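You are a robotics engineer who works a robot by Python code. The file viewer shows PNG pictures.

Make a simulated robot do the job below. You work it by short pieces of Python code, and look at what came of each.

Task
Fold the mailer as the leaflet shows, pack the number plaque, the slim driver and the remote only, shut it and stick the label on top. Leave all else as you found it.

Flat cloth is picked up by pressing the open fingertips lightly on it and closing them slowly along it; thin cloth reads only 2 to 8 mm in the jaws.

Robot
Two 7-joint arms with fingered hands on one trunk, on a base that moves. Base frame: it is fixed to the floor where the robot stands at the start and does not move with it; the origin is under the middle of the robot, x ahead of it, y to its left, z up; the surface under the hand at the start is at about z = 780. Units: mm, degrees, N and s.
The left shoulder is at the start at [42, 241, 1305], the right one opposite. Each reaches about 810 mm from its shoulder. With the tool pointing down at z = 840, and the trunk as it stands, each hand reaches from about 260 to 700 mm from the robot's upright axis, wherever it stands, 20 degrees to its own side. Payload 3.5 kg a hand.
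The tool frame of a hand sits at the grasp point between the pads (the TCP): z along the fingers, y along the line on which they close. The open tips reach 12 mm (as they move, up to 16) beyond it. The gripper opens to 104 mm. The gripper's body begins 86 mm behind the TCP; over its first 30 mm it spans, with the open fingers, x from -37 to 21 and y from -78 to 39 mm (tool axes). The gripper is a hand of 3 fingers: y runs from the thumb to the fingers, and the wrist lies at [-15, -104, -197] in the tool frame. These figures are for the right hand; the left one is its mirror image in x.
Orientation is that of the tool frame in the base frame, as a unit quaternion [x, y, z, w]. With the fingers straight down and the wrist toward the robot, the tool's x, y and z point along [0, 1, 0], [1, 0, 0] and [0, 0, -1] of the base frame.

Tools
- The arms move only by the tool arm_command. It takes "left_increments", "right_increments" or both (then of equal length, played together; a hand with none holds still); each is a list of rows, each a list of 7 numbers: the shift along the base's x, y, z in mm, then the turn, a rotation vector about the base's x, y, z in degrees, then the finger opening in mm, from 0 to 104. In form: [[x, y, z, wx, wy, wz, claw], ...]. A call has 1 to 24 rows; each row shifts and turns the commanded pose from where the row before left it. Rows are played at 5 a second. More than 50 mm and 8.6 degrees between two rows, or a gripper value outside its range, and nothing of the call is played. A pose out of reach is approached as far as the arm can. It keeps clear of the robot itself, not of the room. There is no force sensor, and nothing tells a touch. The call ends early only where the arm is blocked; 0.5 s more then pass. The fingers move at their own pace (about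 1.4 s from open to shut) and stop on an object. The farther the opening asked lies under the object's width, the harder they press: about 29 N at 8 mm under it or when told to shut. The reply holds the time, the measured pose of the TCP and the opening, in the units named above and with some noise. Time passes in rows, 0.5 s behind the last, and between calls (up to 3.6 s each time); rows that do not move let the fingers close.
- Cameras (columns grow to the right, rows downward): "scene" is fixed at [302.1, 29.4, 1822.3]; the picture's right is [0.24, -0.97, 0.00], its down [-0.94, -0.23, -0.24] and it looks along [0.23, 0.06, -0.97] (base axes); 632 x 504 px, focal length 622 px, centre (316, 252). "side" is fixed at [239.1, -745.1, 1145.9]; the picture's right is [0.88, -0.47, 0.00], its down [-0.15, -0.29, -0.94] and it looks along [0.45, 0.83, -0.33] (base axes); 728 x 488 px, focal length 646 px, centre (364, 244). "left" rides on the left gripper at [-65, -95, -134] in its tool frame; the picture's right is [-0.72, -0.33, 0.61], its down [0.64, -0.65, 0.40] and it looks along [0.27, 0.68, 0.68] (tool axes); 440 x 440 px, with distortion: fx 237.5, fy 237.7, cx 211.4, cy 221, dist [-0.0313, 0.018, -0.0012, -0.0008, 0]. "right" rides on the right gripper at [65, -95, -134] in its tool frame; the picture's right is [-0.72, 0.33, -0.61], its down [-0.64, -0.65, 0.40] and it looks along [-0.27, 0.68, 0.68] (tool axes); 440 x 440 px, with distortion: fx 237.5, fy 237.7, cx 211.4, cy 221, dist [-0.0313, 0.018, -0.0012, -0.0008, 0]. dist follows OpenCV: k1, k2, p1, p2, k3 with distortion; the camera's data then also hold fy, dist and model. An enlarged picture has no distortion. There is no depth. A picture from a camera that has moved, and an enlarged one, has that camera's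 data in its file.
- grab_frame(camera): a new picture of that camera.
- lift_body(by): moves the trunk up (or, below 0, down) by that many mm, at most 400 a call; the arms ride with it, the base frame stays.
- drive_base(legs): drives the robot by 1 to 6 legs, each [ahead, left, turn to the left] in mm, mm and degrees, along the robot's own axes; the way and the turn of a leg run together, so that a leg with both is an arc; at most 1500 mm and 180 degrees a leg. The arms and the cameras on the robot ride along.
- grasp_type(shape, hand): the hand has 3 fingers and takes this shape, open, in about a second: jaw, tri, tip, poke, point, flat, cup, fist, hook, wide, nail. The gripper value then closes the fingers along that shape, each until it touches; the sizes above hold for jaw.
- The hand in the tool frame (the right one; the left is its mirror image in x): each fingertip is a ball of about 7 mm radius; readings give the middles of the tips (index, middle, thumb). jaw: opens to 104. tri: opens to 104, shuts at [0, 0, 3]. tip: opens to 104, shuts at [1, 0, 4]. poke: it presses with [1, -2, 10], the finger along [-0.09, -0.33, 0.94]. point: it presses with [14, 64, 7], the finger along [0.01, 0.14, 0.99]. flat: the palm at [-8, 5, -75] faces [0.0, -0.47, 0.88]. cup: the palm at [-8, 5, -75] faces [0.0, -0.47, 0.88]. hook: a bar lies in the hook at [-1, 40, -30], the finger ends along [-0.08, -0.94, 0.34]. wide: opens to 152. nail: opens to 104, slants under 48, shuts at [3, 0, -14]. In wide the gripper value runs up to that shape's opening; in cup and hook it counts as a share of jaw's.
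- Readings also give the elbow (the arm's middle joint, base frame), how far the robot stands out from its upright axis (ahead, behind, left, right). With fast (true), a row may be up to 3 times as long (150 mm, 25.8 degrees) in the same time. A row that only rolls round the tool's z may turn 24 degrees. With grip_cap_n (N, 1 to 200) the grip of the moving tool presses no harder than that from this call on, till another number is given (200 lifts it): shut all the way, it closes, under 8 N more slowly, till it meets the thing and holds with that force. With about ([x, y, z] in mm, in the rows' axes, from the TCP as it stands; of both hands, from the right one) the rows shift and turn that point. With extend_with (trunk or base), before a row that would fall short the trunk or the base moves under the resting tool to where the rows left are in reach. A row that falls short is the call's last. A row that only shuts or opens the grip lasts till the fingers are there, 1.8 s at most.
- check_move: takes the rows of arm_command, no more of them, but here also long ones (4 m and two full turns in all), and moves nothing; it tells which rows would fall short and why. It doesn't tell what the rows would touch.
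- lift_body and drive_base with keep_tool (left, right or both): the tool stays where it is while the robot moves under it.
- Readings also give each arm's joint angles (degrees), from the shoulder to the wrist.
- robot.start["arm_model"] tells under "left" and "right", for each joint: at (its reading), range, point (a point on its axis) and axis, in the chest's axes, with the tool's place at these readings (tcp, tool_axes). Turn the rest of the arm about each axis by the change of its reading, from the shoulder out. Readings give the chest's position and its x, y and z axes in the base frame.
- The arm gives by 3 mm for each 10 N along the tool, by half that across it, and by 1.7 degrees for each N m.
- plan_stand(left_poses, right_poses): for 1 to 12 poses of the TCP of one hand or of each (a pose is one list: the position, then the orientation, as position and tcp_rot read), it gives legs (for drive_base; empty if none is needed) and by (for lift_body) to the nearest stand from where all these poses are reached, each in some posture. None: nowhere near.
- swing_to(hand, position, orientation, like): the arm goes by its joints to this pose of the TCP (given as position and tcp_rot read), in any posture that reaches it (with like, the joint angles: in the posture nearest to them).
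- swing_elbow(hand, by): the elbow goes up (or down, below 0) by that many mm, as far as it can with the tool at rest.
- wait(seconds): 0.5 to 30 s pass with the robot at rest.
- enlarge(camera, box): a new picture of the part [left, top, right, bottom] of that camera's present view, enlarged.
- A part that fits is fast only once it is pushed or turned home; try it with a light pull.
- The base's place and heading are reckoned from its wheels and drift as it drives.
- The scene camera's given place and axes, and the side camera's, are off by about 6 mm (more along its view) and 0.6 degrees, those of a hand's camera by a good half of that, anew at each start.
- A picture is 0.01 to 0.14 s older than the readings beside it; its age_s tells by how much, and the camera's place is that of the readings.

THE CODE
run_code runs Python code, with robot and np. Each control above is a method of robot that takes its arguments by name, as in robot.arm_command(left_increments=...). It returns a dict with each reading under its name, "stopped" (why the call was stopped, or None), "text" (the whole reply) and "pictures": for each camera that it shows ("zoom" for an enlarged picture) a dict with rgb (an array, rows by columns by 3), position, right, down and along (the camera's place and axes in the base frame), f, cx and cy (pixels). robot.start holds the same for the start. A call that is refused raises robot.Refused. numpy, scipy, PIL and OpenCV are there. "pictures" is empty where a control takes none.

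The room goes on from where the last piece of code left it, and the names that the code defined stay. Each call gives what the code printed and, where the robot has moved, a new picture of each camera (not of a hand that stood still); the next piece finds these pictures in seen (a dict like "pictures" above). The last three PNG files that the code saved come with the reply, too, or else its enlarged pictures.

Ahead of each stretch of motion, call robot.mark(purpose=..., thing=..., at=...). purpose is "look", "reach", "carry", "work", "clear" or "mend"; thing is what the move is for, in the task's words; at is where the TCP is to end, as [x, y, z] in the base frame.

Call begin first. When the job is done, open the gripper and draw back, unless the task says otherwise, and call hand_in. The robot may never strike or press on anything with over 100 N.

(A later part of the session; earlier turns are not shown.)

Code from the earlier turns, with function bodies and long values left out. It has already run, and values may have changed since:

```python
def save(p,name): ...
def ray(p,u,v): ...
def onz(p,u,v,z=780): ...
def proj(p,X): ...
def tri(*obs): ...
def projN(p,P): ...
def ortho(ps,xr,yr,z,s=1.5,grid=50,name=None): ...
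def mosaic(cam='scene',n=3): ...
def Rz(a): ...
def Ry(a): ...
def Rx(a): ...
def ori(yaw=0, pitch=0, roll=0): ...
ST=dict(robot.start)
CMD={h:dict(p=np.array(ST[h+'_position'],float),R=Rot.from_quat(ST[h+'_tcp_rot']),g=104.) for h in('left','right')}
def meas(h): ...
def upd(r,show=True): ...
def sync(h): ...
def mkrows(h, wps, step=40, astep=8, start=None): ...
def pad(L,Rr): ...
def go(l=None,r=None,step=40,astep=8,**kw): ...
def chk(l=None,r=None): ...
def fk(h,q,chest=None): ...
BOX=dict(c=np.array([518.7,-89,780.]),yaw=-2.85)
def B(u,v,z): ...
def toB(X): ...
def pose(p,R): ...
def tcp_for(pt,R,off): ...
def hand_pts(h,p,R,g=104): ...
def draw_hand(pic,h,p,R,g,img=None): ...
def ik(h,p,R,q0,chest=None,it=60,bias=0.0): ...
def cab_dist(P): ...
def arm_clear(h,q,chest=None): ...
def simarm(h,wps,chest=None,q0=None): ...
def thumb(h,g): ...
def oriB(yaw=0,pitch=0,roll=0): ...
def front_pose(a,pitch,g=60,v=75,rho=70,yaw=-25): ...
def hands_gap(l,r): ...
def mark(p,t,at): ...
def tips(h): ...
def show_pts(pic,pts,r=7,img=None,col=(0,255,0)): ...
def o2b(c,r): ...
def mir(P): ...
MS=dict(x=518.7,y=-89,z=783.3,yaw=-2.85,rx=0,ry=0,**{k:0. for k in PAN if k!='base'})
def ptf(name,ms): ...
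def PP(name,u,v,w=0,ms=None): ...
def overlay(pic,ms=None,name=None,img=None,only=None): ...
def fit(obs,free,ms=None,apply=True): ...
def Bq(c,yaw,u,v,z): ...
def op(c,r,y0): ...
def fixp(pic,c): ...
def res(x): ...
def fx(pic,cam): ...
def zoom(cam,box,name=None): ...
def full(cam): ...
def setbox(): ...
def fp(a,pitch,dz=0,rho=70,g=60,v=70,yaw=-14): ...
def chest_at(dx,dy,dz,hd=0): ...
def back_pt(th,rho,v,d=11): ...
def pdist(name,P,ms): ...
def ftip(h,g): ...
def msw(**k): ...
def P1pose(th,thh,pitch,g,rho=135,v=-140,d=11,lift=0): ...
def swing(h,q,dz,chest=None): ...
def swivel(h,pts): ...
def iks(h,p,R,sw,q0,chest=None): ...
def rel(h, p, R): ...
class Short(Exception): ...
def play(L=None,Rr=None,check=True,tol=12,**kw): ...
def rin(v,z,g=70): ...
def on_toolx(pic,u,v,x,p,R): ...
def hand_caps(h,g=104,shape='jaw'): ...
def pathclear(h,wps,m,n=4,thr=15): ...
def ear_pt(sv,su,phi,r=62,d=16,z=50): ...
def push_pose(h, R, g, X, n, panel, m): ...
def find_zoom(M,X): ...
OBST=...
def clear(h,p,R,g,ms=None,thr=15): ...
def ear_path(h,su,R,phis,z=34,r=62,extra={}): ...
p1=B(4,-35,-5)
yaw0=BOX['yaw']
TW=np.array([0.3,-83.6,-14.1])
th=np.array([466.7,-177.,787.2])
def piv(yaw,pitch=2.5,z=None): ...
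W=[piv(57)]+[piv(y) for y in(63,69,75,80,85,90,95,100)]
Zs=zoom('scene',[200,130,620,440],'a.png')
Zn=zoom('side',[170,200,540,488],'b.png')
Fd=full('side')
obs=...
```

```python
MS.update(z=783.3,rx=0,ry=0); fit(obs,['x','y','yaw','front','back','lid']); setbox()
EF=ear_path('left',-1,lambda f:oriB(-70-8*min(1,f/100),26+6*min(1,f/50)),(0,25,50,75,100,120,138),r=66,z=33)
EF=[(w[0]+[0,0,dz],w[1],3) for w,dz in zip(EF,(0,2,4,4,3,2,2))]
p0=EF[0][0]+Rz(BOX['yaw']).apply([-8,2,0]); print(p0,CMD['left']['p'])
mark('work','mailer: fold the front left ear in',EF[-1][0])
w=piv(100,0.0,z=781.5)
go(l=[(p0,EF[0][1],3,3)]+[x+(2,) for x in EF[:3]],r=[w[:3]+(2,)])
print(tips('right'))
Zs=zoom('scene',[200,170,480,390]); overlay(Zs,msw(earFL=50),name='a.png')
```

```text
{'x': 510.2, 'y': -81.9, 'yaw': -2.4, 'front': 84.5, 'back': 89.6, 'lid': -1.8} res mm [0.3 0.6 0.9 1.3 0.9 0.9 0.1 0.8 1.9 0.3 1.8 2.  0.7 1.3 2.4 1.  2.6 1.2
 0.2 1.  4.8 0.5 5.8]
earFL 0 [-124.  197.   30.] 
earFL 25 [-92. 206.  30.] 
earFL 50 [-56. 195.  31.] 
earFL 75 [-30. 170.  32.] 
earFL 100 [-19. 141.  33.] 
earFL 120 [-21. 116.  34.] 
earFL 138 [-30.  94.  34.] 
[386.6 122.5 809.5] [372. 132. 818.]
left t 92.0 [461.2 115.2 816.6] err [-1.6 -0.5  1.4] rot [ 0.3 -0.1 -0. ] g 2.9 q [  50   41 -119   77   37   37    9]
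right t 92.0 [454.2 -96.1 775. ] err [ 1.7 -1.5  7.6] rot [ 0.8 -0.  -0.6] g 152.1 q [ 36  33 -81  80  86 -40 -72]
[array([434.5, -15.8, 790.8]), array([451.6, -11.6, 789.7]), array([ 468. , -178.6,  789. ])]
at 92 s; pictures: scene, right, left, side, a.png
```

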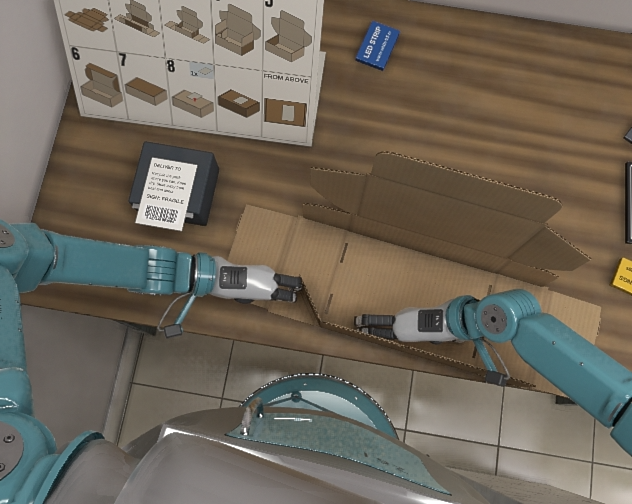

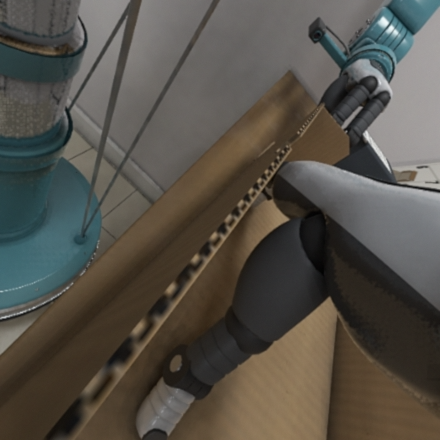

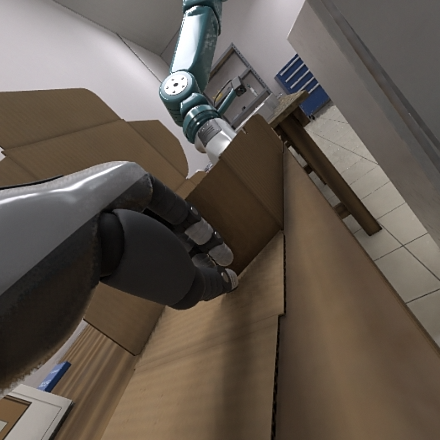

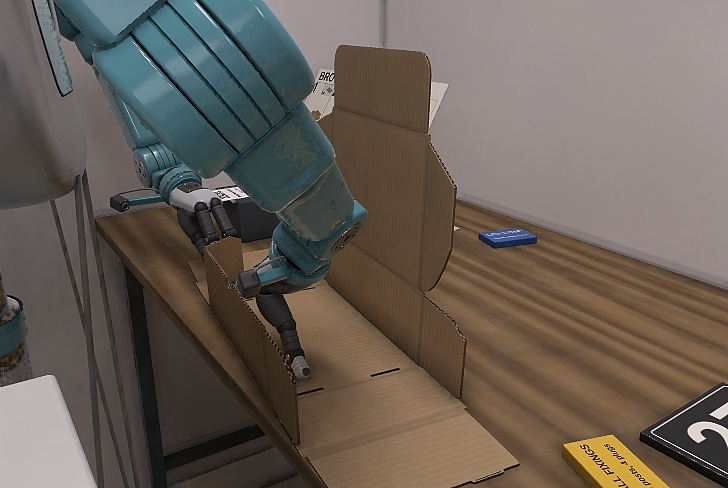

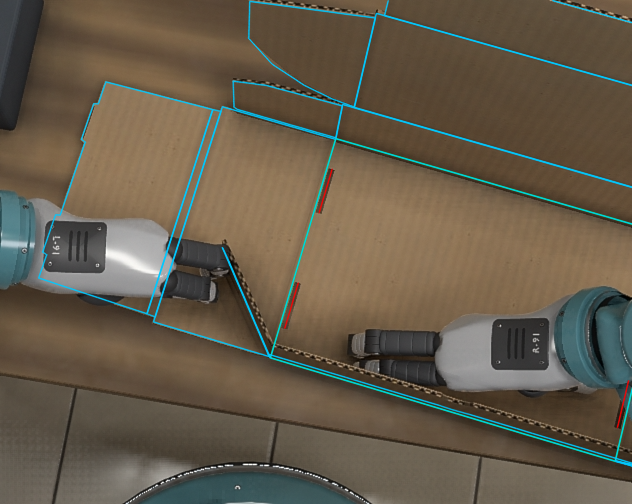

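```python
MS['front']=89
EF=ear_path('left',-1,lambda f:oriB(-70-8*min(1,f/100),32),(72,95,117,139),r=63,z=35)
go(l=[(w[0],w[1],3,2) for w in EF])
Zs=zoom('scene',[260,220,420,360]); overlay(Zs,msw(earFL=135),name='a.png')
```

```text
earFL 72 [-35. 171.  35.] 
earFL 95 [-23. 148.  35.] 
earFL 117 [-22. 122.  35.] 
earFL 139 [-31.  97.  35.] 
left t 94.2 [483.8  15.6 814.6] err [ 0.5 -0.7 -0.7] rot [ 0.2 -0.3 -0.2] g 2.0 q [  52   27 -119   71   39   31   12]
right t 94.2 [453.8 -95.6 775.2] err [ 1.3 -1.   7.8] rot [ 1.  -0.1 -0.5] g 151.7 q [ 36  33 -81  79  86 -40 -72]
at 94 s; pictures: scene, left, side, a.png
```

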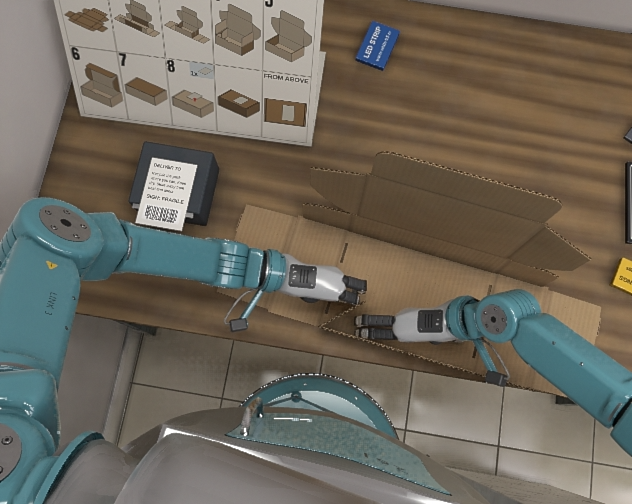

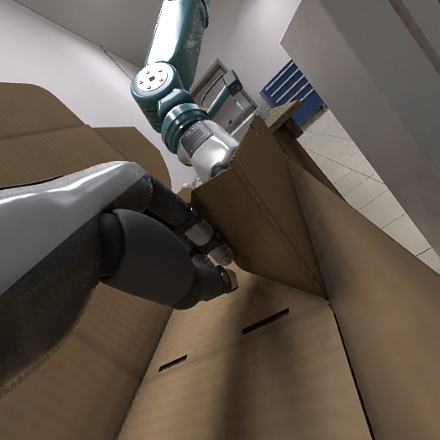

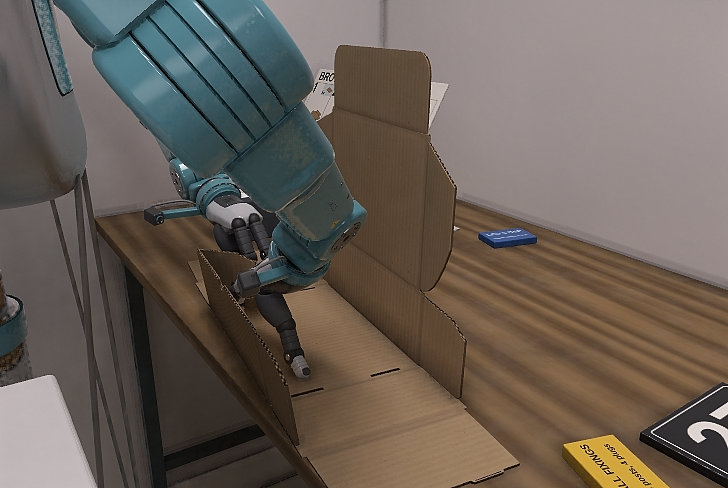

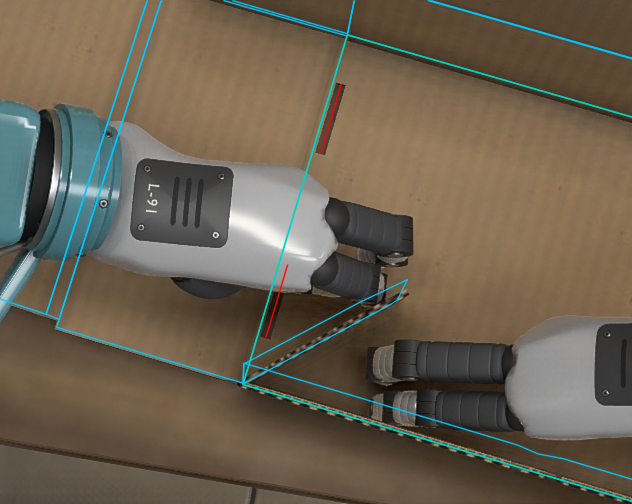

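```python
_hc=hand_caps
def hand_caps(h,g=104,shape='jaw'):
    c=_hc(h,min(g,104))
    if g>104:
        s=1 if h=='right' else -1; W=[]
        for xt,xm in((6.5,8),(-11,-16)):
            tip=[xt,82,-12];dip=[xt,83,-28];pip=[(xt+xm)/2,73,-55];mcp=[xm,30,-82]; W+=[(tip,dip,7.5),(dip,pip,8.5),(pip,mcp,9)]
        W+=[([0,-84,-14],[0,-72,-33],8),([0,-72,-33],[0,-54,-60],10),([0,-54,-60],[0,-32,-100],15)]
        c=[(np.array(a,float)*[s,1,1],np.array(b,float)*[s,1,1],r) for a,b,r in W]+c[9:]
    return c
MS.update(front=86,earFL=88)
RH=oriB(62,0); ph=B(27,-24,-12)
print(clear('right',ph+[0,0,8],RH,152))
EB=ear_path('left',1,lambda f:oriB(-72-8*min(1,f/100),28+4*min(1,f/75)),(0,25,50,72,95,117,139),r=64,z=35)
print([hands_gap(w,(ph+[0,0,8],RH,152)) for w in EB])
back=[(EF[2][0],EF[2][1],3,1),(EF[1][0]+[0,3,0],EF[1][1],3,1),(B(-15,185,36),oriB(-75,30),3,1),(B(50,238,40),oriB(-72,26),3,2),(B(114,236,40),oriB(-72,25),3,2),(EB[0][0]+Rz(BOX['yaw']).apply([9,2,0]),EB[0][1],3,2)]
pathclear('left',back[2:],MS,thr=12); simarm('left',back+EB[:1]);
rr=[(None,None,152,3),(CMD['right']['p']+[4,0,22],None,152,1),(ph+[-6,0,22],RH,152,5),(ph+[0,0,16],RH,152,1),(ph,RH,152,2)]
chk(l=back+EB,r=rr)
```

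```text
base/i3+_3 base/m3+_3 base/t3+_1 table/i3 0 back/m2+4 back/m3+5 back/m1+6
earBL 0 [107. 195.  35.] 
earBL 25 [ 80. 198.  35.] 
earBL 50 [ 54. 190.  35.] 
earBL 72 [ 34. 172.  35.] 
earBL 95 [ 22. 147.  35.] 
earBL 117 [ 20. 123.  35.] 
earBL 139 [ 26. 100.  35.] 
[(124, 1, 1), (121, 1, 1), (113, 1, 1), (100, 0, 1), (78, 3, 1), (56, 3, 1), (33, 3, 1)]
   [-27. 119.  35.] earFL/t3-_8 earFL/t2-_7 earFL/i1+10 earFL/m1+11
   [-23. 141.  36.] earFL/m2+_8 earFL/m3+_8 earFL/i1+_6 earFL/i2+_6 earFL/i3+_5 earFL/m1+_1 earFL/t3-3
   [-19. 163.  36.] earFL/i2-6 earFL/i3-7 earFL/i1-7 earFL/m2-10 earFL/m3-11
   [ 66. 237.  40.] earBL/m2+9 earBL/m3+11
   [ 82. 237.  40.] earBL/i2+5 earBL/i3+6 earBL/m2-8 earBL/m3-9 earBL/i1+12
   [ 98. 236.  40.] earBL/i2-2 earBL/i3-4 earBL/i1-10
   [116. 197.  35.] earBL/t2-9 earBL/t3-11
left [493.6  41.1 815.2] res 0.0 [  54   28 -121   69   37   35   15] elbow [ 390.8  360.6 1161.7] cab 563
left [493.2  69.6 815. ] res 0.0 [  54   32 -123   69   37   38   15] elbow [ 386.4  375.5 1167.3] cab 588
left [503.1 103.6 816. ] res 0.0 [  56   35 -123   70   37   38   16] elbow [ 382.6  393.1 1177.8] cab 616
left [570.3 153.8 820. ] res 0.1 [  61   32 -129   57   35   44   29] elbow [ 402.3  381.  1192.3] cab 649
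left [634.1 149.1 820. ] res 0.1 [  58   18 -132   26   33   57   44] elbow [ 413.6  310.5 1162.4] cab 634
left [634.7 110.  814.9] res 0.6 [  52    9 -131   11   34   62   47] elbow [ 399.2  265.7 1134.7] cab 597
left [625.6 108.4 814.9] res 0.2 [  56   15 -130   27   35   55   41] elbow [ 410.8  296.5 1154.1] cab 624
every row is in reach
left fingertips at the last pose, as now bent (base frame): [[536.0, 7.0, 816.0], [553.0, 8.0, 817.0], [539.0, 23.0, 808.0]]
right fingertips at the last pose, as now bent (base frame): [[572.0, -33.0, 782.0], [588.0, -42.0, 781.0], [493.0, -181.0, 783.0]]
at 94 s; pictures: scene, side
```

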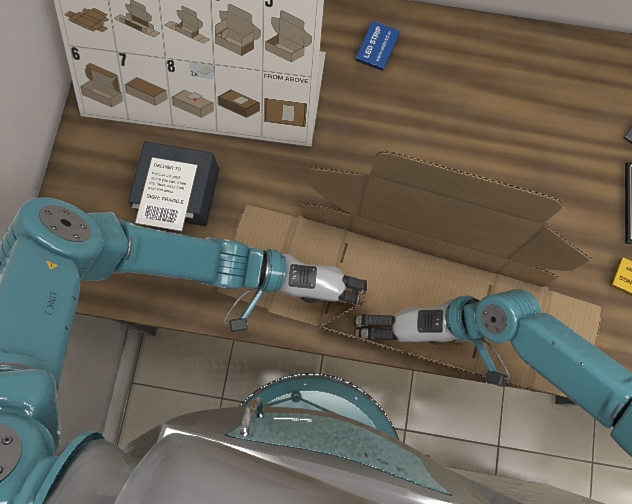

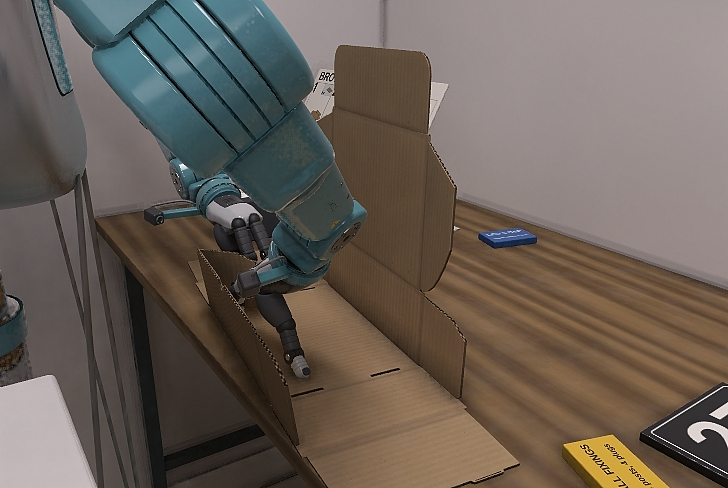

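```python
back[3]=(B(50,246,42),oriB(-72,24),3,2); back[4]=(B(114,245,42),oriB(-72,23),3,2)
pathclear('left',back[3:],msw(earFL=0),thr=10)
ph=B(29.5,-24,-12); rr[-3:]=[(ph+[-7,0,22],RH,152,5),(ph+[0,0,15],RH,152,1),(ph,RH,152,2)]
mark('reach','mailer: back left ear; right hand holds the base',back[-1][0])
go(l=back,r=rr)
Zs=zoom('scene',[240,150,480,380]); overlay(Zs,name='a.png'); print([toB(x) for x in tips('right')])
```

```text
[ 98. 245.  42.] earBL/i2-9
   [116. 197.  35.] earBL/t2-9
left t 97.3 [633.6 108.6 814.4] err [-1.1 -1.4 -0.5] rot [ 0.1  0.1 -0.2] g 2.3 q [  52   11 -124   16   27   60   46]
right t 97.3 [ 539.7 -107.1  773.9] err [1.  0.  5.9] rot [ 0.9 -0.7 -0.2] g 151.3 q [ 32  31 -72  76  58 -27 -22]
[array([64.7, 52.4,  9. ]), array([78.3, 45. ,  9.3]), array([ -9.2, -98.5,   8.1])]
at 97 s; pictures: scene, right, left, side, a.png
```

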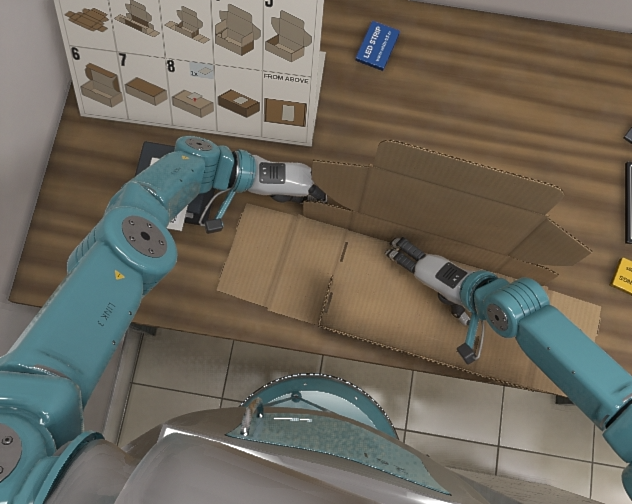

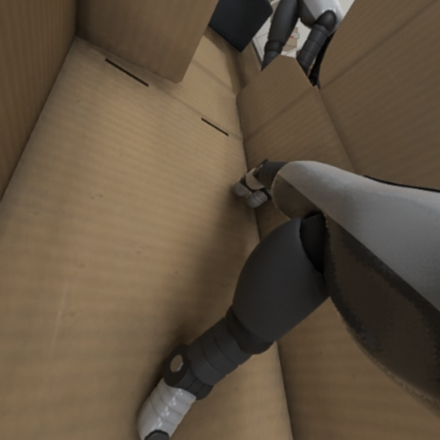

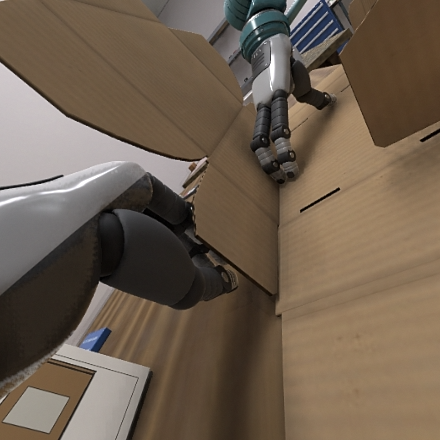

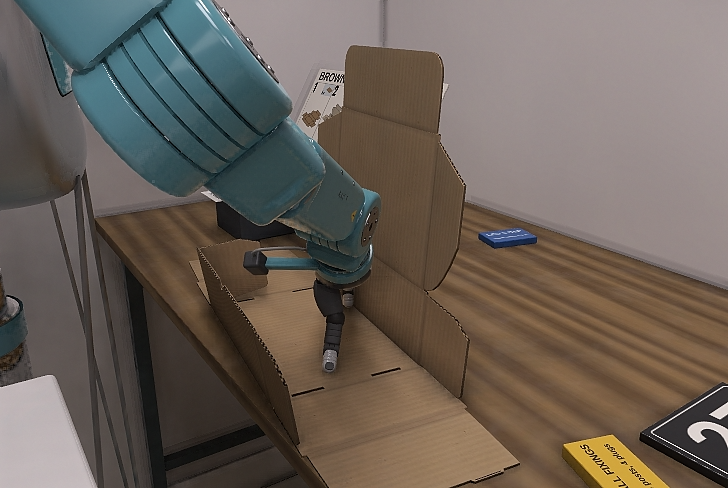

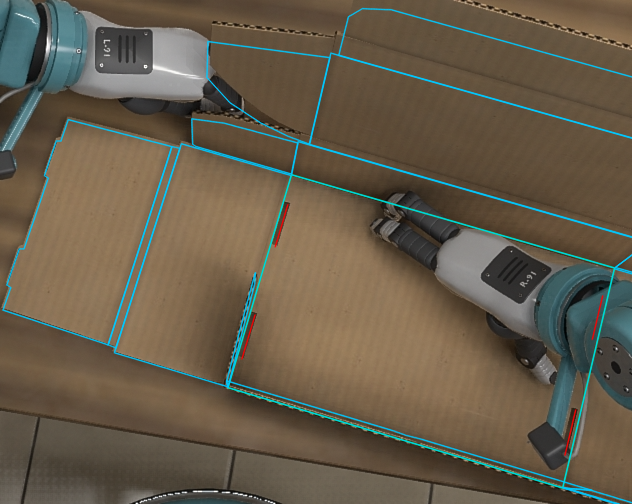

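```python
MS.update(back=87,front=84)
EB=ear_path('left',1,lambda f:oriB(-72-8*min(1,f/100),28+4*min(1,f/75)),(0,25,50,72,95,117,139),r=63,z=34)
EB=[(w[0]+[0,0,dz],w[1],3,2) for w,dz in zip(EB,(0,2,3,3,3,2,2))]
mark('work','mailer: fold the back left ear in',EB[-1][0])
go(l=EB[:3],r=[(CMD['right']['p']+[0,0,-1.5],None,152,1)])
Zs=zoom('scene',[240,150,480,380]); overlay(Zs,msw(earBL=50),name='a.png');
```

```text
earBL 0 [109. 194.  33.] flapL/i1-12
earBL 25 [ 83. 198.  33.] 
earBL 50 [ 56. 191.  33.] 
earBL 72 [ 35. 173.  34.] 
earBL 95 [ 23. 147.  34.] 
earBL 117 [ 22. 123.  35.] 
earBL 139 [29. 99. 35.] 
left t 99.1 [574.2 107.  814.8] err [-0.1  0.5 -1.3] rot [ 0.5 -0.3  0.2] g 1.7 q [  56   26 -120   48   26   48   33]
right t 99.1 [ 539.6 -107.   774.4] err [0.9 0.1 7.9] rot [ 0.7 -0.8  0. ] g 151.3 q [ 32  31 -72  77  57 -27 -22]
at 99 s; pictures: scene, left, side, a.png
```

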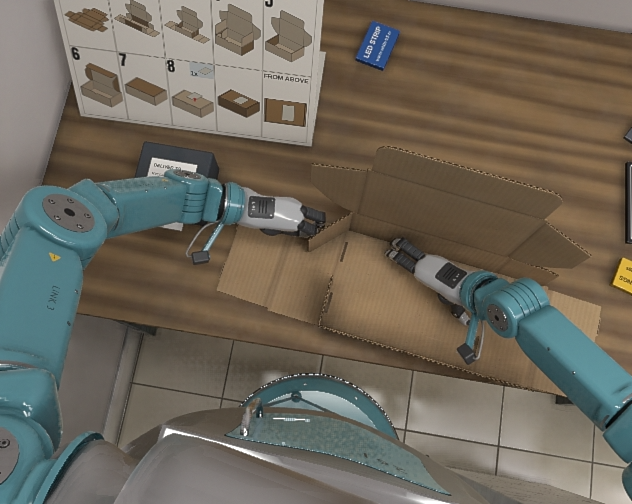

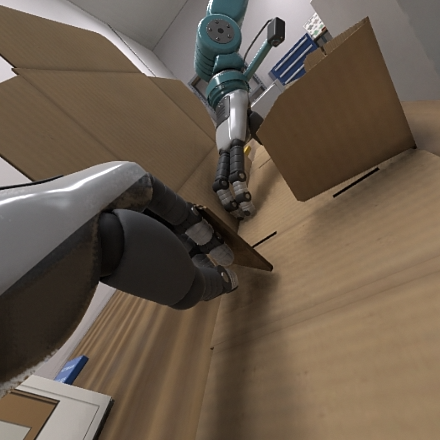

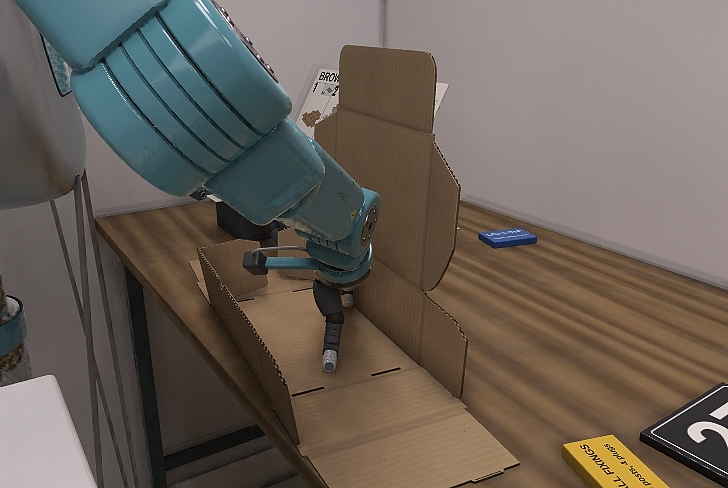

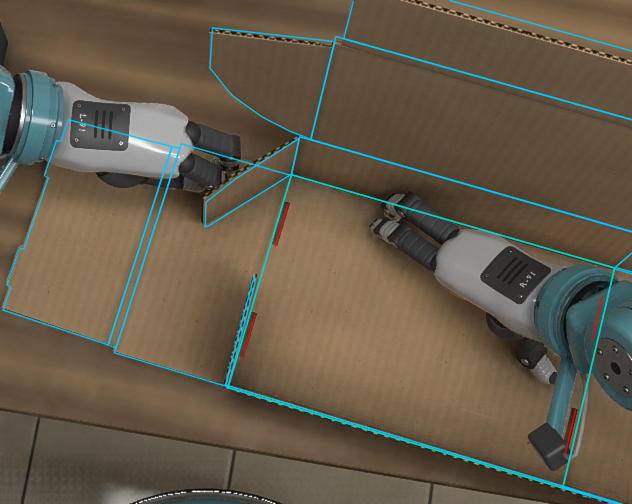

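```python
ret=[(None,None,3,1),EB[5][:3]+(1,),(EB[4][0]+[0,3,0],EB[4][1],3,1),(B(22,178,40),oriB(-78,30),3,1)]
go(l=EB[3:]+ret)
Zs=zoom('scene',[240,150,480,380]); overlay(Zs,msw(earBL=88),name='a.png'); Fl=full('left'); overlay(Fl,msw(earBL=88),name='b.png');
```

```text
left t 102.0 [537.5  95.  819.1] err [-2.2 -0.  -0.9] rot [ 0.4 -0.2 -0.1] g 2.7 q [  56   31 -118   61   23   41   30]
right t 102.0 [ 540.1 -106.6  775. ] err [1.4 0.5 8.5] rot [ 0.8 -0.6  0. ] g 151.3 q [ 32  31 -72  77  58 -27 -22]
at 102 s; pictures: scene, left, side, a.png, b.png
```

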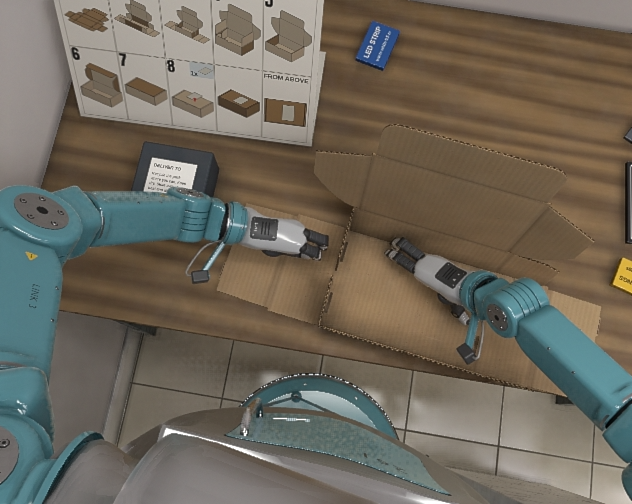

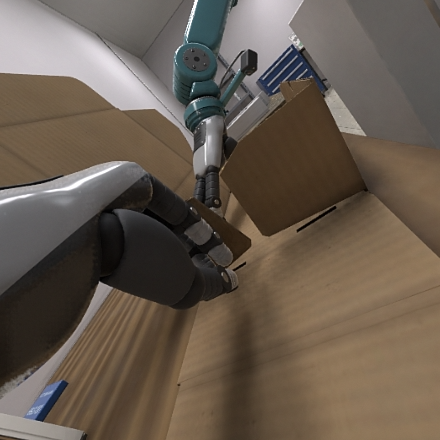

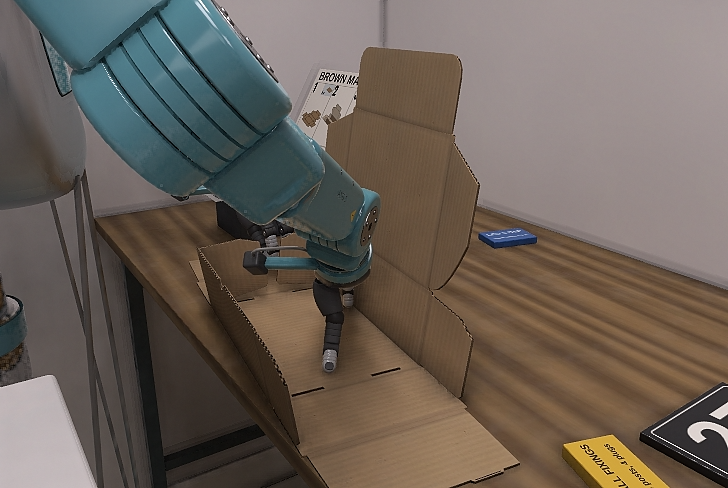

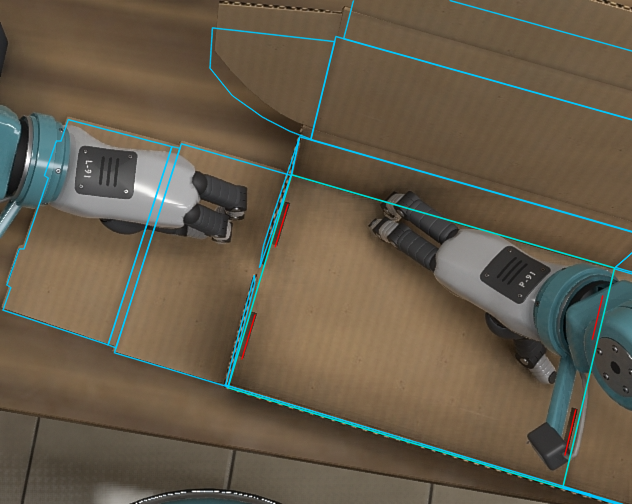

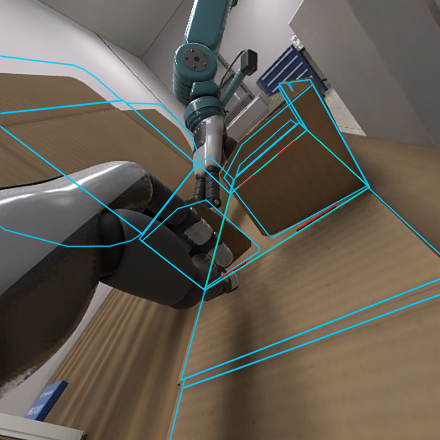

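```python
Fd=full('side'); Fs=full('scene')
obs=[(Fd,(473,339),('earBR',156.4,-212.5)),(Fd,(289,392),('earFR',-156.4,-212.5)),(Fd,(453,135),('lid',344,-122.5)),(Fd,(479,183),('flapR',309,-200.7)),(Fs,(594,240),('flapR',309,-200.7)),(Fs,(317,151),('flapL',309,200.7)),(Fs,(549,202),('lid',344,-122.5)),(Fs,(377,156),('lid',344,122.5)),(Fs,(557,269),('earBR',156.4,-212.5))]
MS.update(earBL=90,earFL=88)
fit(obs,['front','back','lid','flapR'])
EBR=ear_path('right',1,lambda f:oriB(58+20*min(1,f/100),26+6*min(1,f/75)),(0,25,50,72,95,117,139),r=63,z=34)
ra=[(CMD['right']['p']+[-6,-3,30],None,152,1),(B(10,-130,50),oriB(62,5),70,3)]
rb=[(B(45,-240,45),oriB(60,18),3,4),(B(120,-243,42),oriB(58,24),3,4),(EBR[0][0]+Rz(BOX['yaw']).apply([9,-2,0]),EBR[0][1],3,2)]
pathclear('right',[ra[0][:3],ra[1][:3]]+[w[:3] for w in rb],MS,thr=10); simarm('right',ra+rb+EBR[:2])
la=[(B(10,185,90),oriB(-72,18),3,2),(B(0,150,130),oriB(-65,4),3,2)]
LH=oriB(-62,0); phl=B(29.5,24,-12)
lb=[(B(15,40,110),LH,152,3),(phl+[-6,0,24],LH,152,3),(phl+[0,0,15],LH,152,1),(phl,LH,152,2)]
pathclear('left',[w[:3] for w in la]+[(la[-1][0],la[-1][1],152)]+[w[:3] for w in lb[:3]],MS,thr=10)
chk(l=la+lb,r=ra+rb+EBR)
```

```text
{'front': 83.8, 'back': 79.7, 'lid': 2.5, 'flapR': 12.4} res mm [2.5 5.6 2.8 2.2 1.4 1.5 3.1 6.6 5. ]
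earBR 0 [ 122. -194.   28.] 
earBR 25 [  90. -202.   29.] 
earBR 50 [  59. -195.   30.] 
earBR 72 [  36. -176.   33.] 
earBR 95 [  23. -146.   34.] 
earBR 117 [  23. -120.   36.] 
earBR 139 [ 32. -96.  37.] 
   [ 28. -25.  -6.] base/i3+_5 base/m3+_5 base/t3+_3 table/i3 -2 back/m3+5 back/m2+6
   [ 27. -26.   2.] base/i3+3 base/m3+3 base/t3+4 table/i3 6 back/m3+7 back/m2+9
   [ 101. -242.   43.] earBR/i2-6 earBR/i3-8
   [ 131. -196.   28.] earBR/t2-8 earBR/t1-9
right [ 532.7 -110.1  796.5] res 0.0 [ 31  34 -70  84  52 -32 -16] elbow [ 319.2 -389.2 1117.6] cab 134
right [ 514.7 -212.2  830. ] res 0.2 [ 31  54 -73  93  80 -21 -38] elbow [ 286.8 -470.6 1174.7] cab 149
right [ 545.1 -323.6  825. ] res 0.0 [  15   51  -42   67  133  -42 -105] elbow [ 248.9 -464.4 1149.6] cab 111
right [ 619.9 -329.8  822. ] res 0.1 [  32   36  -40   32  134  -59 -116] elbow [ 327.8 -402.5 1132.3] cab 145
right [ 633.  -283.3  807.8] res 0.1 [  33   29  -40   27  134  -57 -119] elbow [ 343.2 -371.5 1122.4] cab 147
right [ 624.1 -280.9  807.8] res 0.1 [  30   31  -40   34  134  -54 -117] elbow [ 326.6 -383.1 1118.2] cab 134
right [ 591.5 -287.1  808.8] res 0.1 [  27   34  -39   37  135  -60 -121] elbow [ 310.2 -395.8 1116.7] cab 119
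   [27. 24.  8.] back/m3+8 base/i3+9 base/m3+9 back/m2+10
   [28. 24.  5.] base/i3+6 base/m3+6 back/m3+7 base/t3+8 back/m2+8 table/i3 10
   [29. 24.  3.] base/i3+4 base/m3+4 back/m3+5 base/t3+6 back/m2+6 table/i3 8
Traceback (most recent call last):
  File "code81", line 14, in <module>
    chk(l=la+lb,r=ra+rb+EBR)
    ~~~^^^^^^^^^^^^^^^^^^^^^
  File "code10", line 59, in chk
    x=robot.check_move(**a); print(x['text']); return x
Refused: 152.0 is not a number from 0 to 104
at 102 s; pictures: none, as the robot has not moved
```

```python
mark('reach','mailer: back right ear; left hand holds the base',rb[-1][0])
go(l=la,r=ra)
r=robot.grasp_type(shape='wide',hand='left'); upd(r,False); CMD['left']['g']=152
go(l=lb,r=rb)
print(ST['right_fingertips'],[toB(x) for x in tips('left')])
Zs=zoom('scene',[400,150,632,380]); overlay(Zs,name='a.png')
```

```text
left t 103.3 [515.9  66.7 910.3] err [-0.7 -1.3  0.3] rot [ 0.3 -0.1  0.2] g 2.5 q [  77   36 -122  107   32  -19   41]
right t 103.3 [ 515.5 -214.2  832.4] err [ 0.8 -2.   2.4] rot [ 0.2 -0.2 -0.2] g 96.7 q [ 32  55 -74  94  81 -20 -39]
left t 107.5 [543.1 -62.5 773.7] err [ 2.4 -3.3  5.7] rot [-0.7 -0.9 -0. ] g 152.0 q [  58    2 -122   58   41  -11   36]
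right t 107.5 [ 634.2 -283.3  808.2] err [ 1.2 -0.   0.4] rot [-0.  -0.1  0. ] g 3.7 q [  34   28  -37   24  131  -59 -120]
[[5.7, 10.2, 3.6], [-10.8, 9.3, 3.7], [0.2, -9.3, 2.9]] [array([ 65.4, -54.7,  10.3]), array([ 79.8, -49.5,   9.6]), array([-9. , 94.8,  8.5])]
at 108 s; pictures: scene, right, left, side, a.png
```

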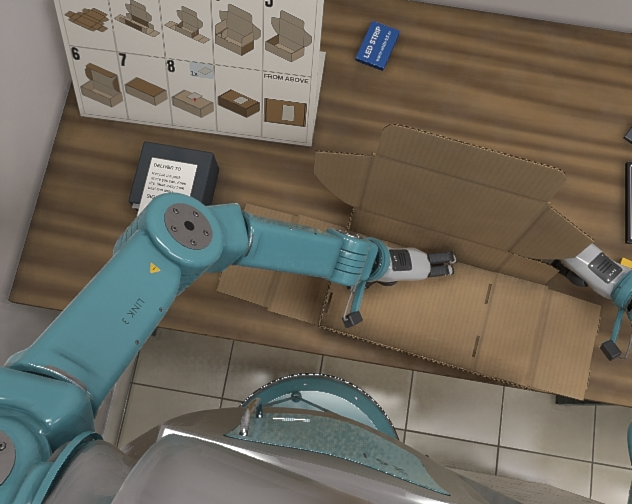

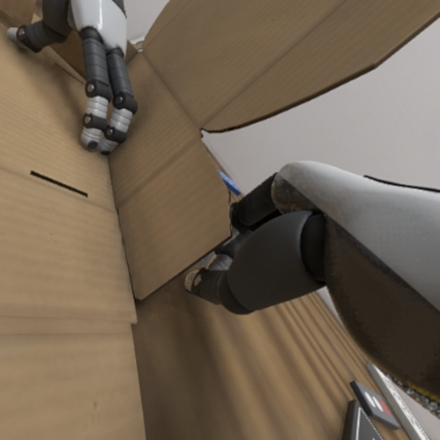

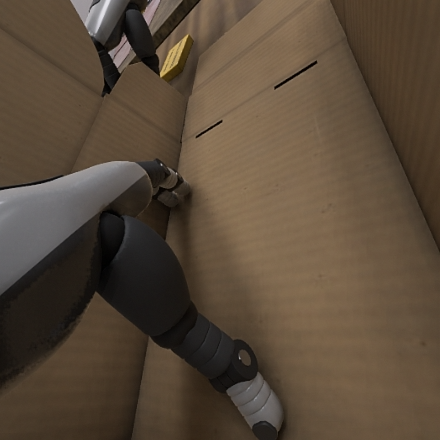

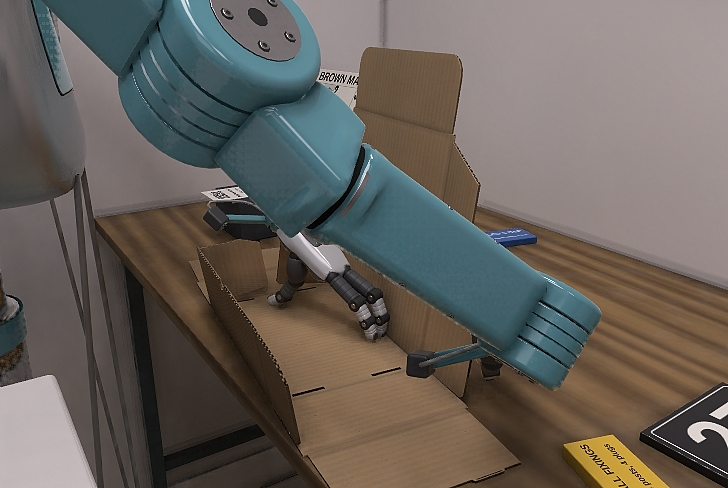

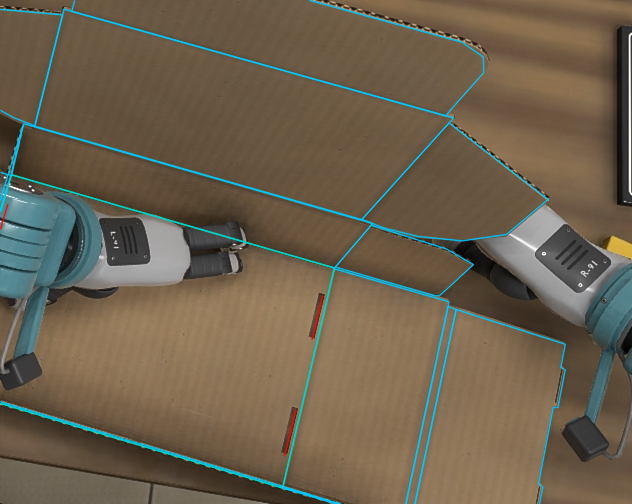

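```python
Rf=lambda f:oriB(58+20*min(1,f/100),26+6*min(1,f/75))
E1=ear_path('right',1,Rf,(0,25,50,72),r=62,z=34,extra=dict(back=84)); E2=ear_path('right',1,Rf,(95,117,137),r=62,z=35,extra=dict(back=81))
EBR=[(w[0]+[0,0,dz],w[1],3,2) for w,dz in zip(E1+E2,(0,2,3,3,3,2,2))]
mark('work','mailer: fold the back right ear in',EBR[-1][0])
ret=[(None,None,3,1),EBR[5][:3]+(1,),(EBR[4][0]+[0,-3,0],EBR[4][1],3,1),(B(20,-180,40),oriB(78,30),3,1)]
go(r=EBR+ret,l=[(CMD['left']['p']+[0,0,-2],None,152,1)])
Zs=zoom('scene',[400,150,632,400]); overlay(Zs,msw(earBR=90),name='a.png')
```

```text
earBR 0 [ 120. -193.   31.] 
earBR 25 [  85. -198.   32.] 
earBR 50 [  58. -192.   32.] 
earBR 72 [  37. -174.   33.] 
earBR 95 [  24. -147.   35.] 
earBR 117 [  24. -121.   36.] 
earBR 137 [ 31. -99.  37.] 
left t 111.5 [543.2 -63.2 773.7] err [ 2.5 -4.   7.7] rot [-1.  -0.9 -0.2] g 152.0 q [  58    1 -122   57   42  -11   36]
right t 111.5 [ 522.2 -264.2  820.1] err [-0.4 -1.6  0.1] rot [ 0.2  0.1 -0.3] g 3.2 q [  21   40  -42   49  135  -67 -123]
at 112 s; pictures: scene, right, side, a.png
```

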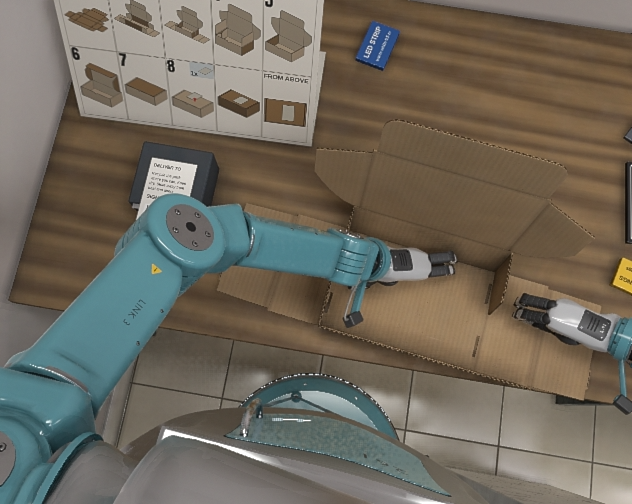

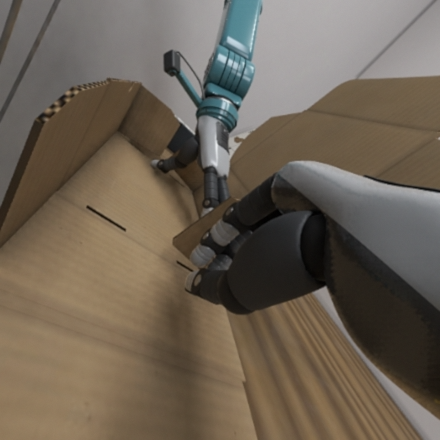

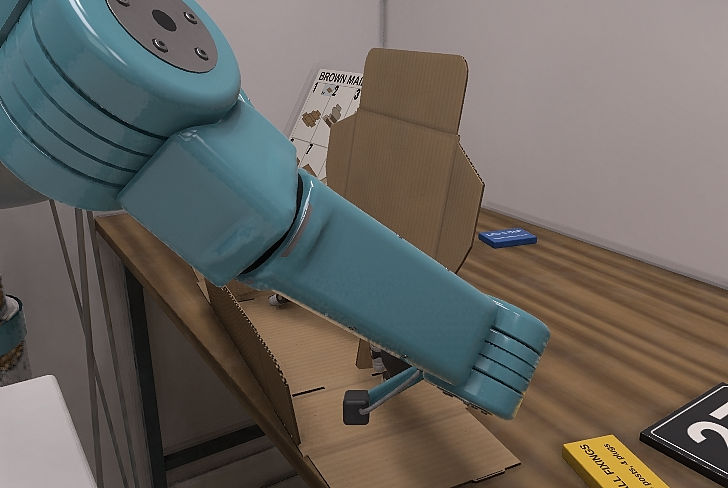

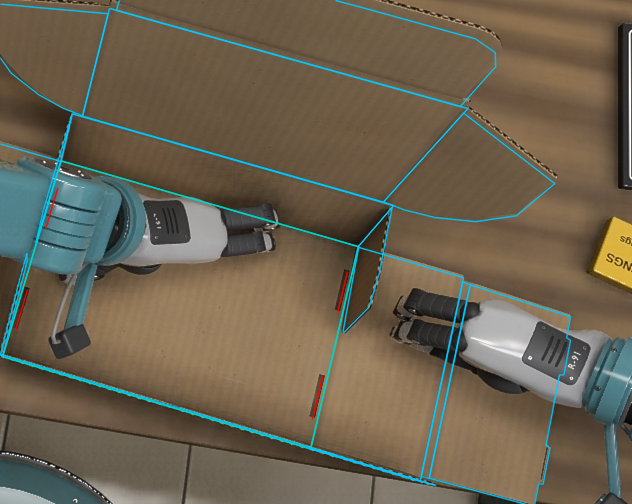

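```python
cc=np.array([238,-336,470.])+Rz(4.4).apply([-200,-300,0]); OBST['cabinet']=(tuple(cc),(200,300,472),4.4)
MS.update(earBR=90,back=79)
Rf=lambda f:oriB(88-8*min(1,f/100),28+4*min(1,f/50))
E1=ear_path('right',-1,Rf,(0,25,50,72),r=62,z=34,extra=dict(front=86)); E2=ear_path('right',-1,Rf,(95,117,137),r=62,z=35,extra=dict(front=83))
EFR=[(w[0]+[0,0,dz],w[1],3,2) for w,dz in zip(E1+E2,(0,2,3,3,3,2,2))]
rb=[(B(-45,-248,44),oriB(84,26),3,3),(B(-122,-250,42),oriB(88,26),3,3),(EFR[0][0]+Rz(BOX['yaw']).apply([-9,-2,0]),EFR[0][1],3,2)]
pathclear('right',[w[:3] for w in rb],MS,thr=10); simarm('right',rb+EFR[:3])
LH=oriB(-102,0); phl=B(-55,19,-12)
lb=[(CMD['left']['p']+[-5,0,30],None,152,1),(phl+[8,0,22],LH,152,6),(phl+[0,0,15],LH,152,1),(phl,LH,152,2)]
pathclear('left',[w[:3] for w in lb[1:3]],MS,thr=6); simarm('left',lb)
print([hands_gap((phl+[0,0,8],LH,152),w) for w in EFR])
chk(l=lb,r=rb+EFR)
```

```text
earFR 0 [-119. -193.   32.] 
earFR 25 [ -92. -201.   32.] 
earFR 50 [ -59. -193.   33.] 
earFR 72 [ -36. -173.   33.] 
earFR 95 [ -24. -147.   35.] 
earFR 117 [ -24. -121.   36.] 
earFR 137 [-33. -98.  37.] 
   [-124. -236.   39.] earFR/m2-9
   [-125. -222.   37.] earFR/m2-6 earFR/m1-8 earFR/m3-9
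   [-127. -209.   34.] earFR/m1-5 earFR/m2-6
   [-128. -195.   32.] earFR/m1-6 earFR/m2-6
right [ 454.8 -327.8  824. ] res 0.0 [  13   50  -42   55  135  -72 -127] elbow [ 244.5 -458.8 1146.2] cab 89
right [ 377.8 -326.5  822. ] res 0.0 [   0   57  -40   68  139  -68 -133] elbow [ 197.9 -482.4 1165.6] cab 50
right [ 373.9 -271.3  811.8] res 0.1 [  -1   53  -41   73  137  -61 -131] elbow [ 193.4 -470.1 1149.9] cab 39
right [ 383.  -269.7  811.8] res 0.2 [   1   52  -42   72  137  -62 -130] elbow [ 199.1 -467.4 1147.1] cab 45
right [ 410.  -279.1  813.9] res 0.1 [   5   50  -41   64  138  -67 -130] elbow [ 214.5 -457.9 1138.5] cab 54
right [ 443.  -272.3  815.7] res 0.1 [  10   46  -41   58  138  -70 -129] elbow [ 235.1 -443.  1127.7] cab 67
   [10. 23. -8.] base/i3+_7 base/m3+_7 base/t3+_5 table/i3 -3
   [-9. 22. -2.] base/i3+_1 base/m3+_1 base/t3+1 table/i3 3
   [-28.  21.   4.] base/i3+5 base/m3+5
   [-53.  19.   5.] front/i3+5 base/i3+6 base/m3+6 front/i2+6
   [-55.  19.   3.] front/i3+3 front/i2+4 base/i3+4 base/m3+4 base/t3+6
left [535.7 -59.2 796. ] res 0.1 [  61    5 -119   66   40  -17   38] elbow [ 433.4  242.  1175.2] cab 410
left [464.1 -60.6 790. ] res 10.7 [  71   -7 -145   64    4   14   68] elbow [ 452.3  186.4 1218. ] cab 403
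left [456.1 -60.6 783. ] res 0.9 [  70   -7 -145   64    1   13   70] elbow [ 449.   189.  1210.2] cab 400
left [456.1 -60.6 768. ] res 0.3 [  66   -8 -145   59    0   15   69] elbow [ 440.2  185.5 1195.5] cab 399
[(110, 1, 4), (114, 4, 4), (104, 4, 0), (86, 4, 0), (66, 4, 0), (43, 4, 0), (20, 4, 0)]
every row is in reach
left fingertips at the last pose, as now bent (base frame): [[429.0, -140.0, 782.0], [446.0, -144.0, 782.0], [477.0, 21.0, 784.0]]
right fingertips at the last pose, as now bent (base frame): [[469.0, -169.0, 819.0], [485.0, -172.0, 820.0], [471.0, -185.0, 811.0]]
at 112 s; pictures: scene, side
```

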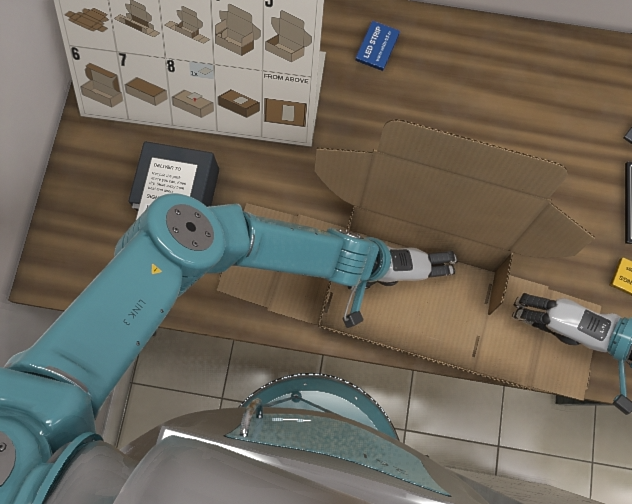

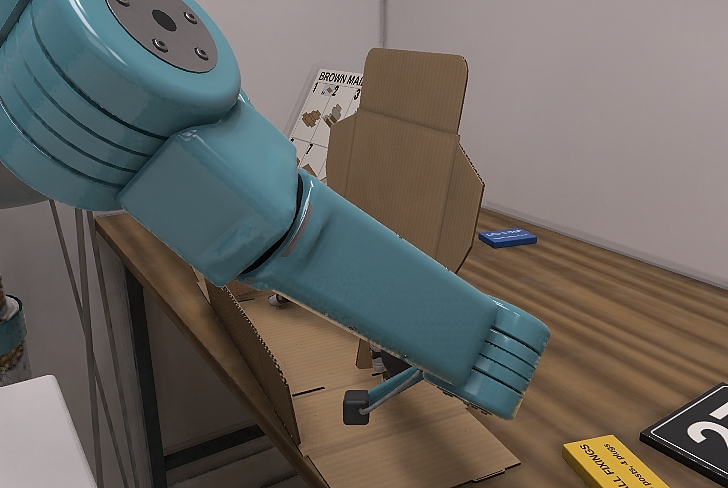

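```python
rb=[(B(-45,-250,44),oriB(84,26),3,3),(B(-128,-252,42),oriB(88,26),3,3),(EFR[0][0]+Rz(BOX['yaw']).apply([-12,-2,0]),EFR[0][1],3,2)]
mark('reach','mailer: front right ear; left hand holds the base',rb[-1][0])
go(l=lb,r=rb)
print([toB(x) for x in tips('left')],ST['right_elbow'],ST['left_elbow'])
Zs=zoom('scene',[330,200,632,440]); overlay(Zs,name='a.png')
```

```text
left t 114.0 [456.3 -62.7 775. ] err [ 0.2 -2.1  7. ] rot [-0.6 -0.  -0.2] g 152.0 q [  67   -6 -144   60   -2   14   70]
right t 114.0 [ 371.5 -272.8  811.6] err [ 0.6 -1.6 -0.2] rot [-0.1  0.1 -0.4] g 3.7 q [  -2   53  -40   73  136  -62 -130]
[array([-77.7, -62.5,  10.9]), array([-62.1, -67.8,  11.1]), array([-37. ,  98.6,  10.1])] [189.1, -471.2, 1146.7] [445.6, 188.5, 1199.6]
at 114 s; pictures: scene, right, left, side, a.png
```

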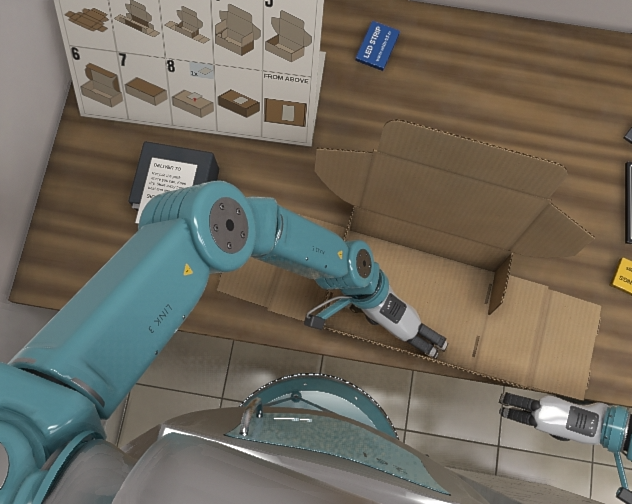

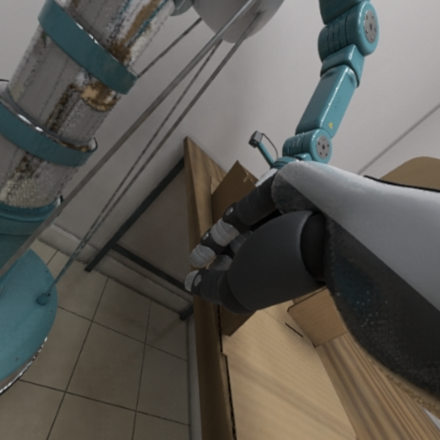

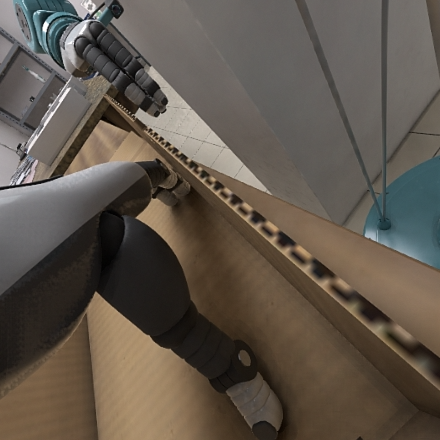

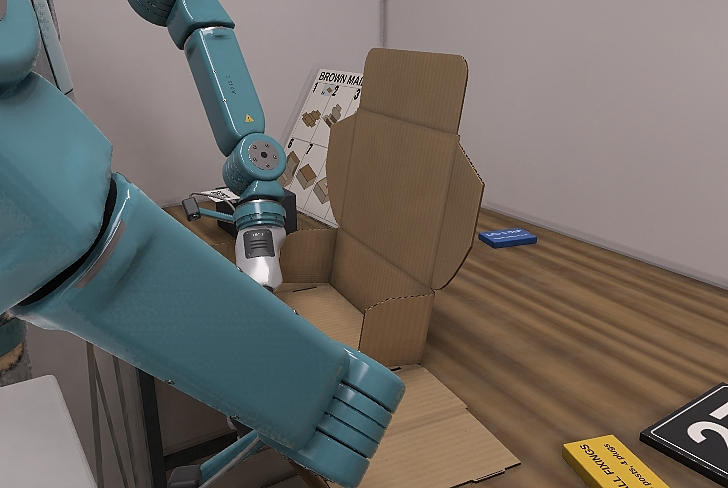

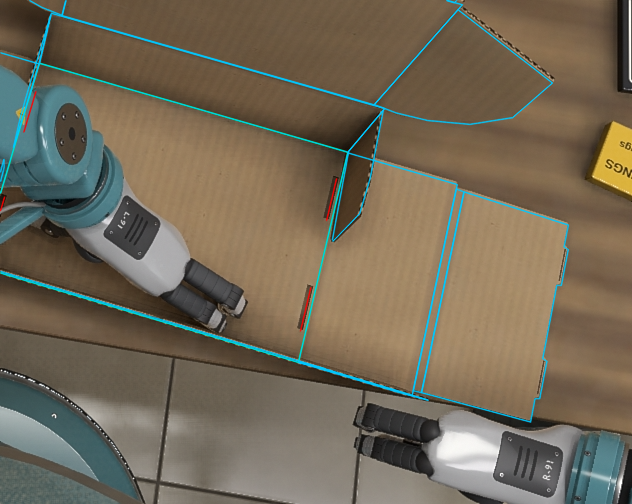

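```python
mark('work','mailer: fold the front right ear in',EFR[-1][0])
ret=[(None,None,3,1),EFR[5][:3]+(1,),(EFR[4][0]+[0,-3,0],EFR[4][1],3,1),(B(-28,-182,42),oriB(82,30),3,1)]
go(r=EFR+ret)
Zs=zoom('scene',[330,200,632,440]); overlay(Zs,msw(earFR=90),name='a.png')
```

```text
left t 118.8 [456.2 -63.1 774.5] err [ 0.1 -2.5  6.5] rot [-1.1 -0.1 -0.4] g 151.6 q [  67   -6 -143   60   -2   14   70]
right t 118.8 [ 474.2 -264.3  822.7] err [-0.4 -1.7  0.7] rot [ 0.3  0.2 -0.3] g 2.7 q [  13   45  -42   60  136  -65 -124]
at 119 s; pictures: scene, right, side, a.png
```

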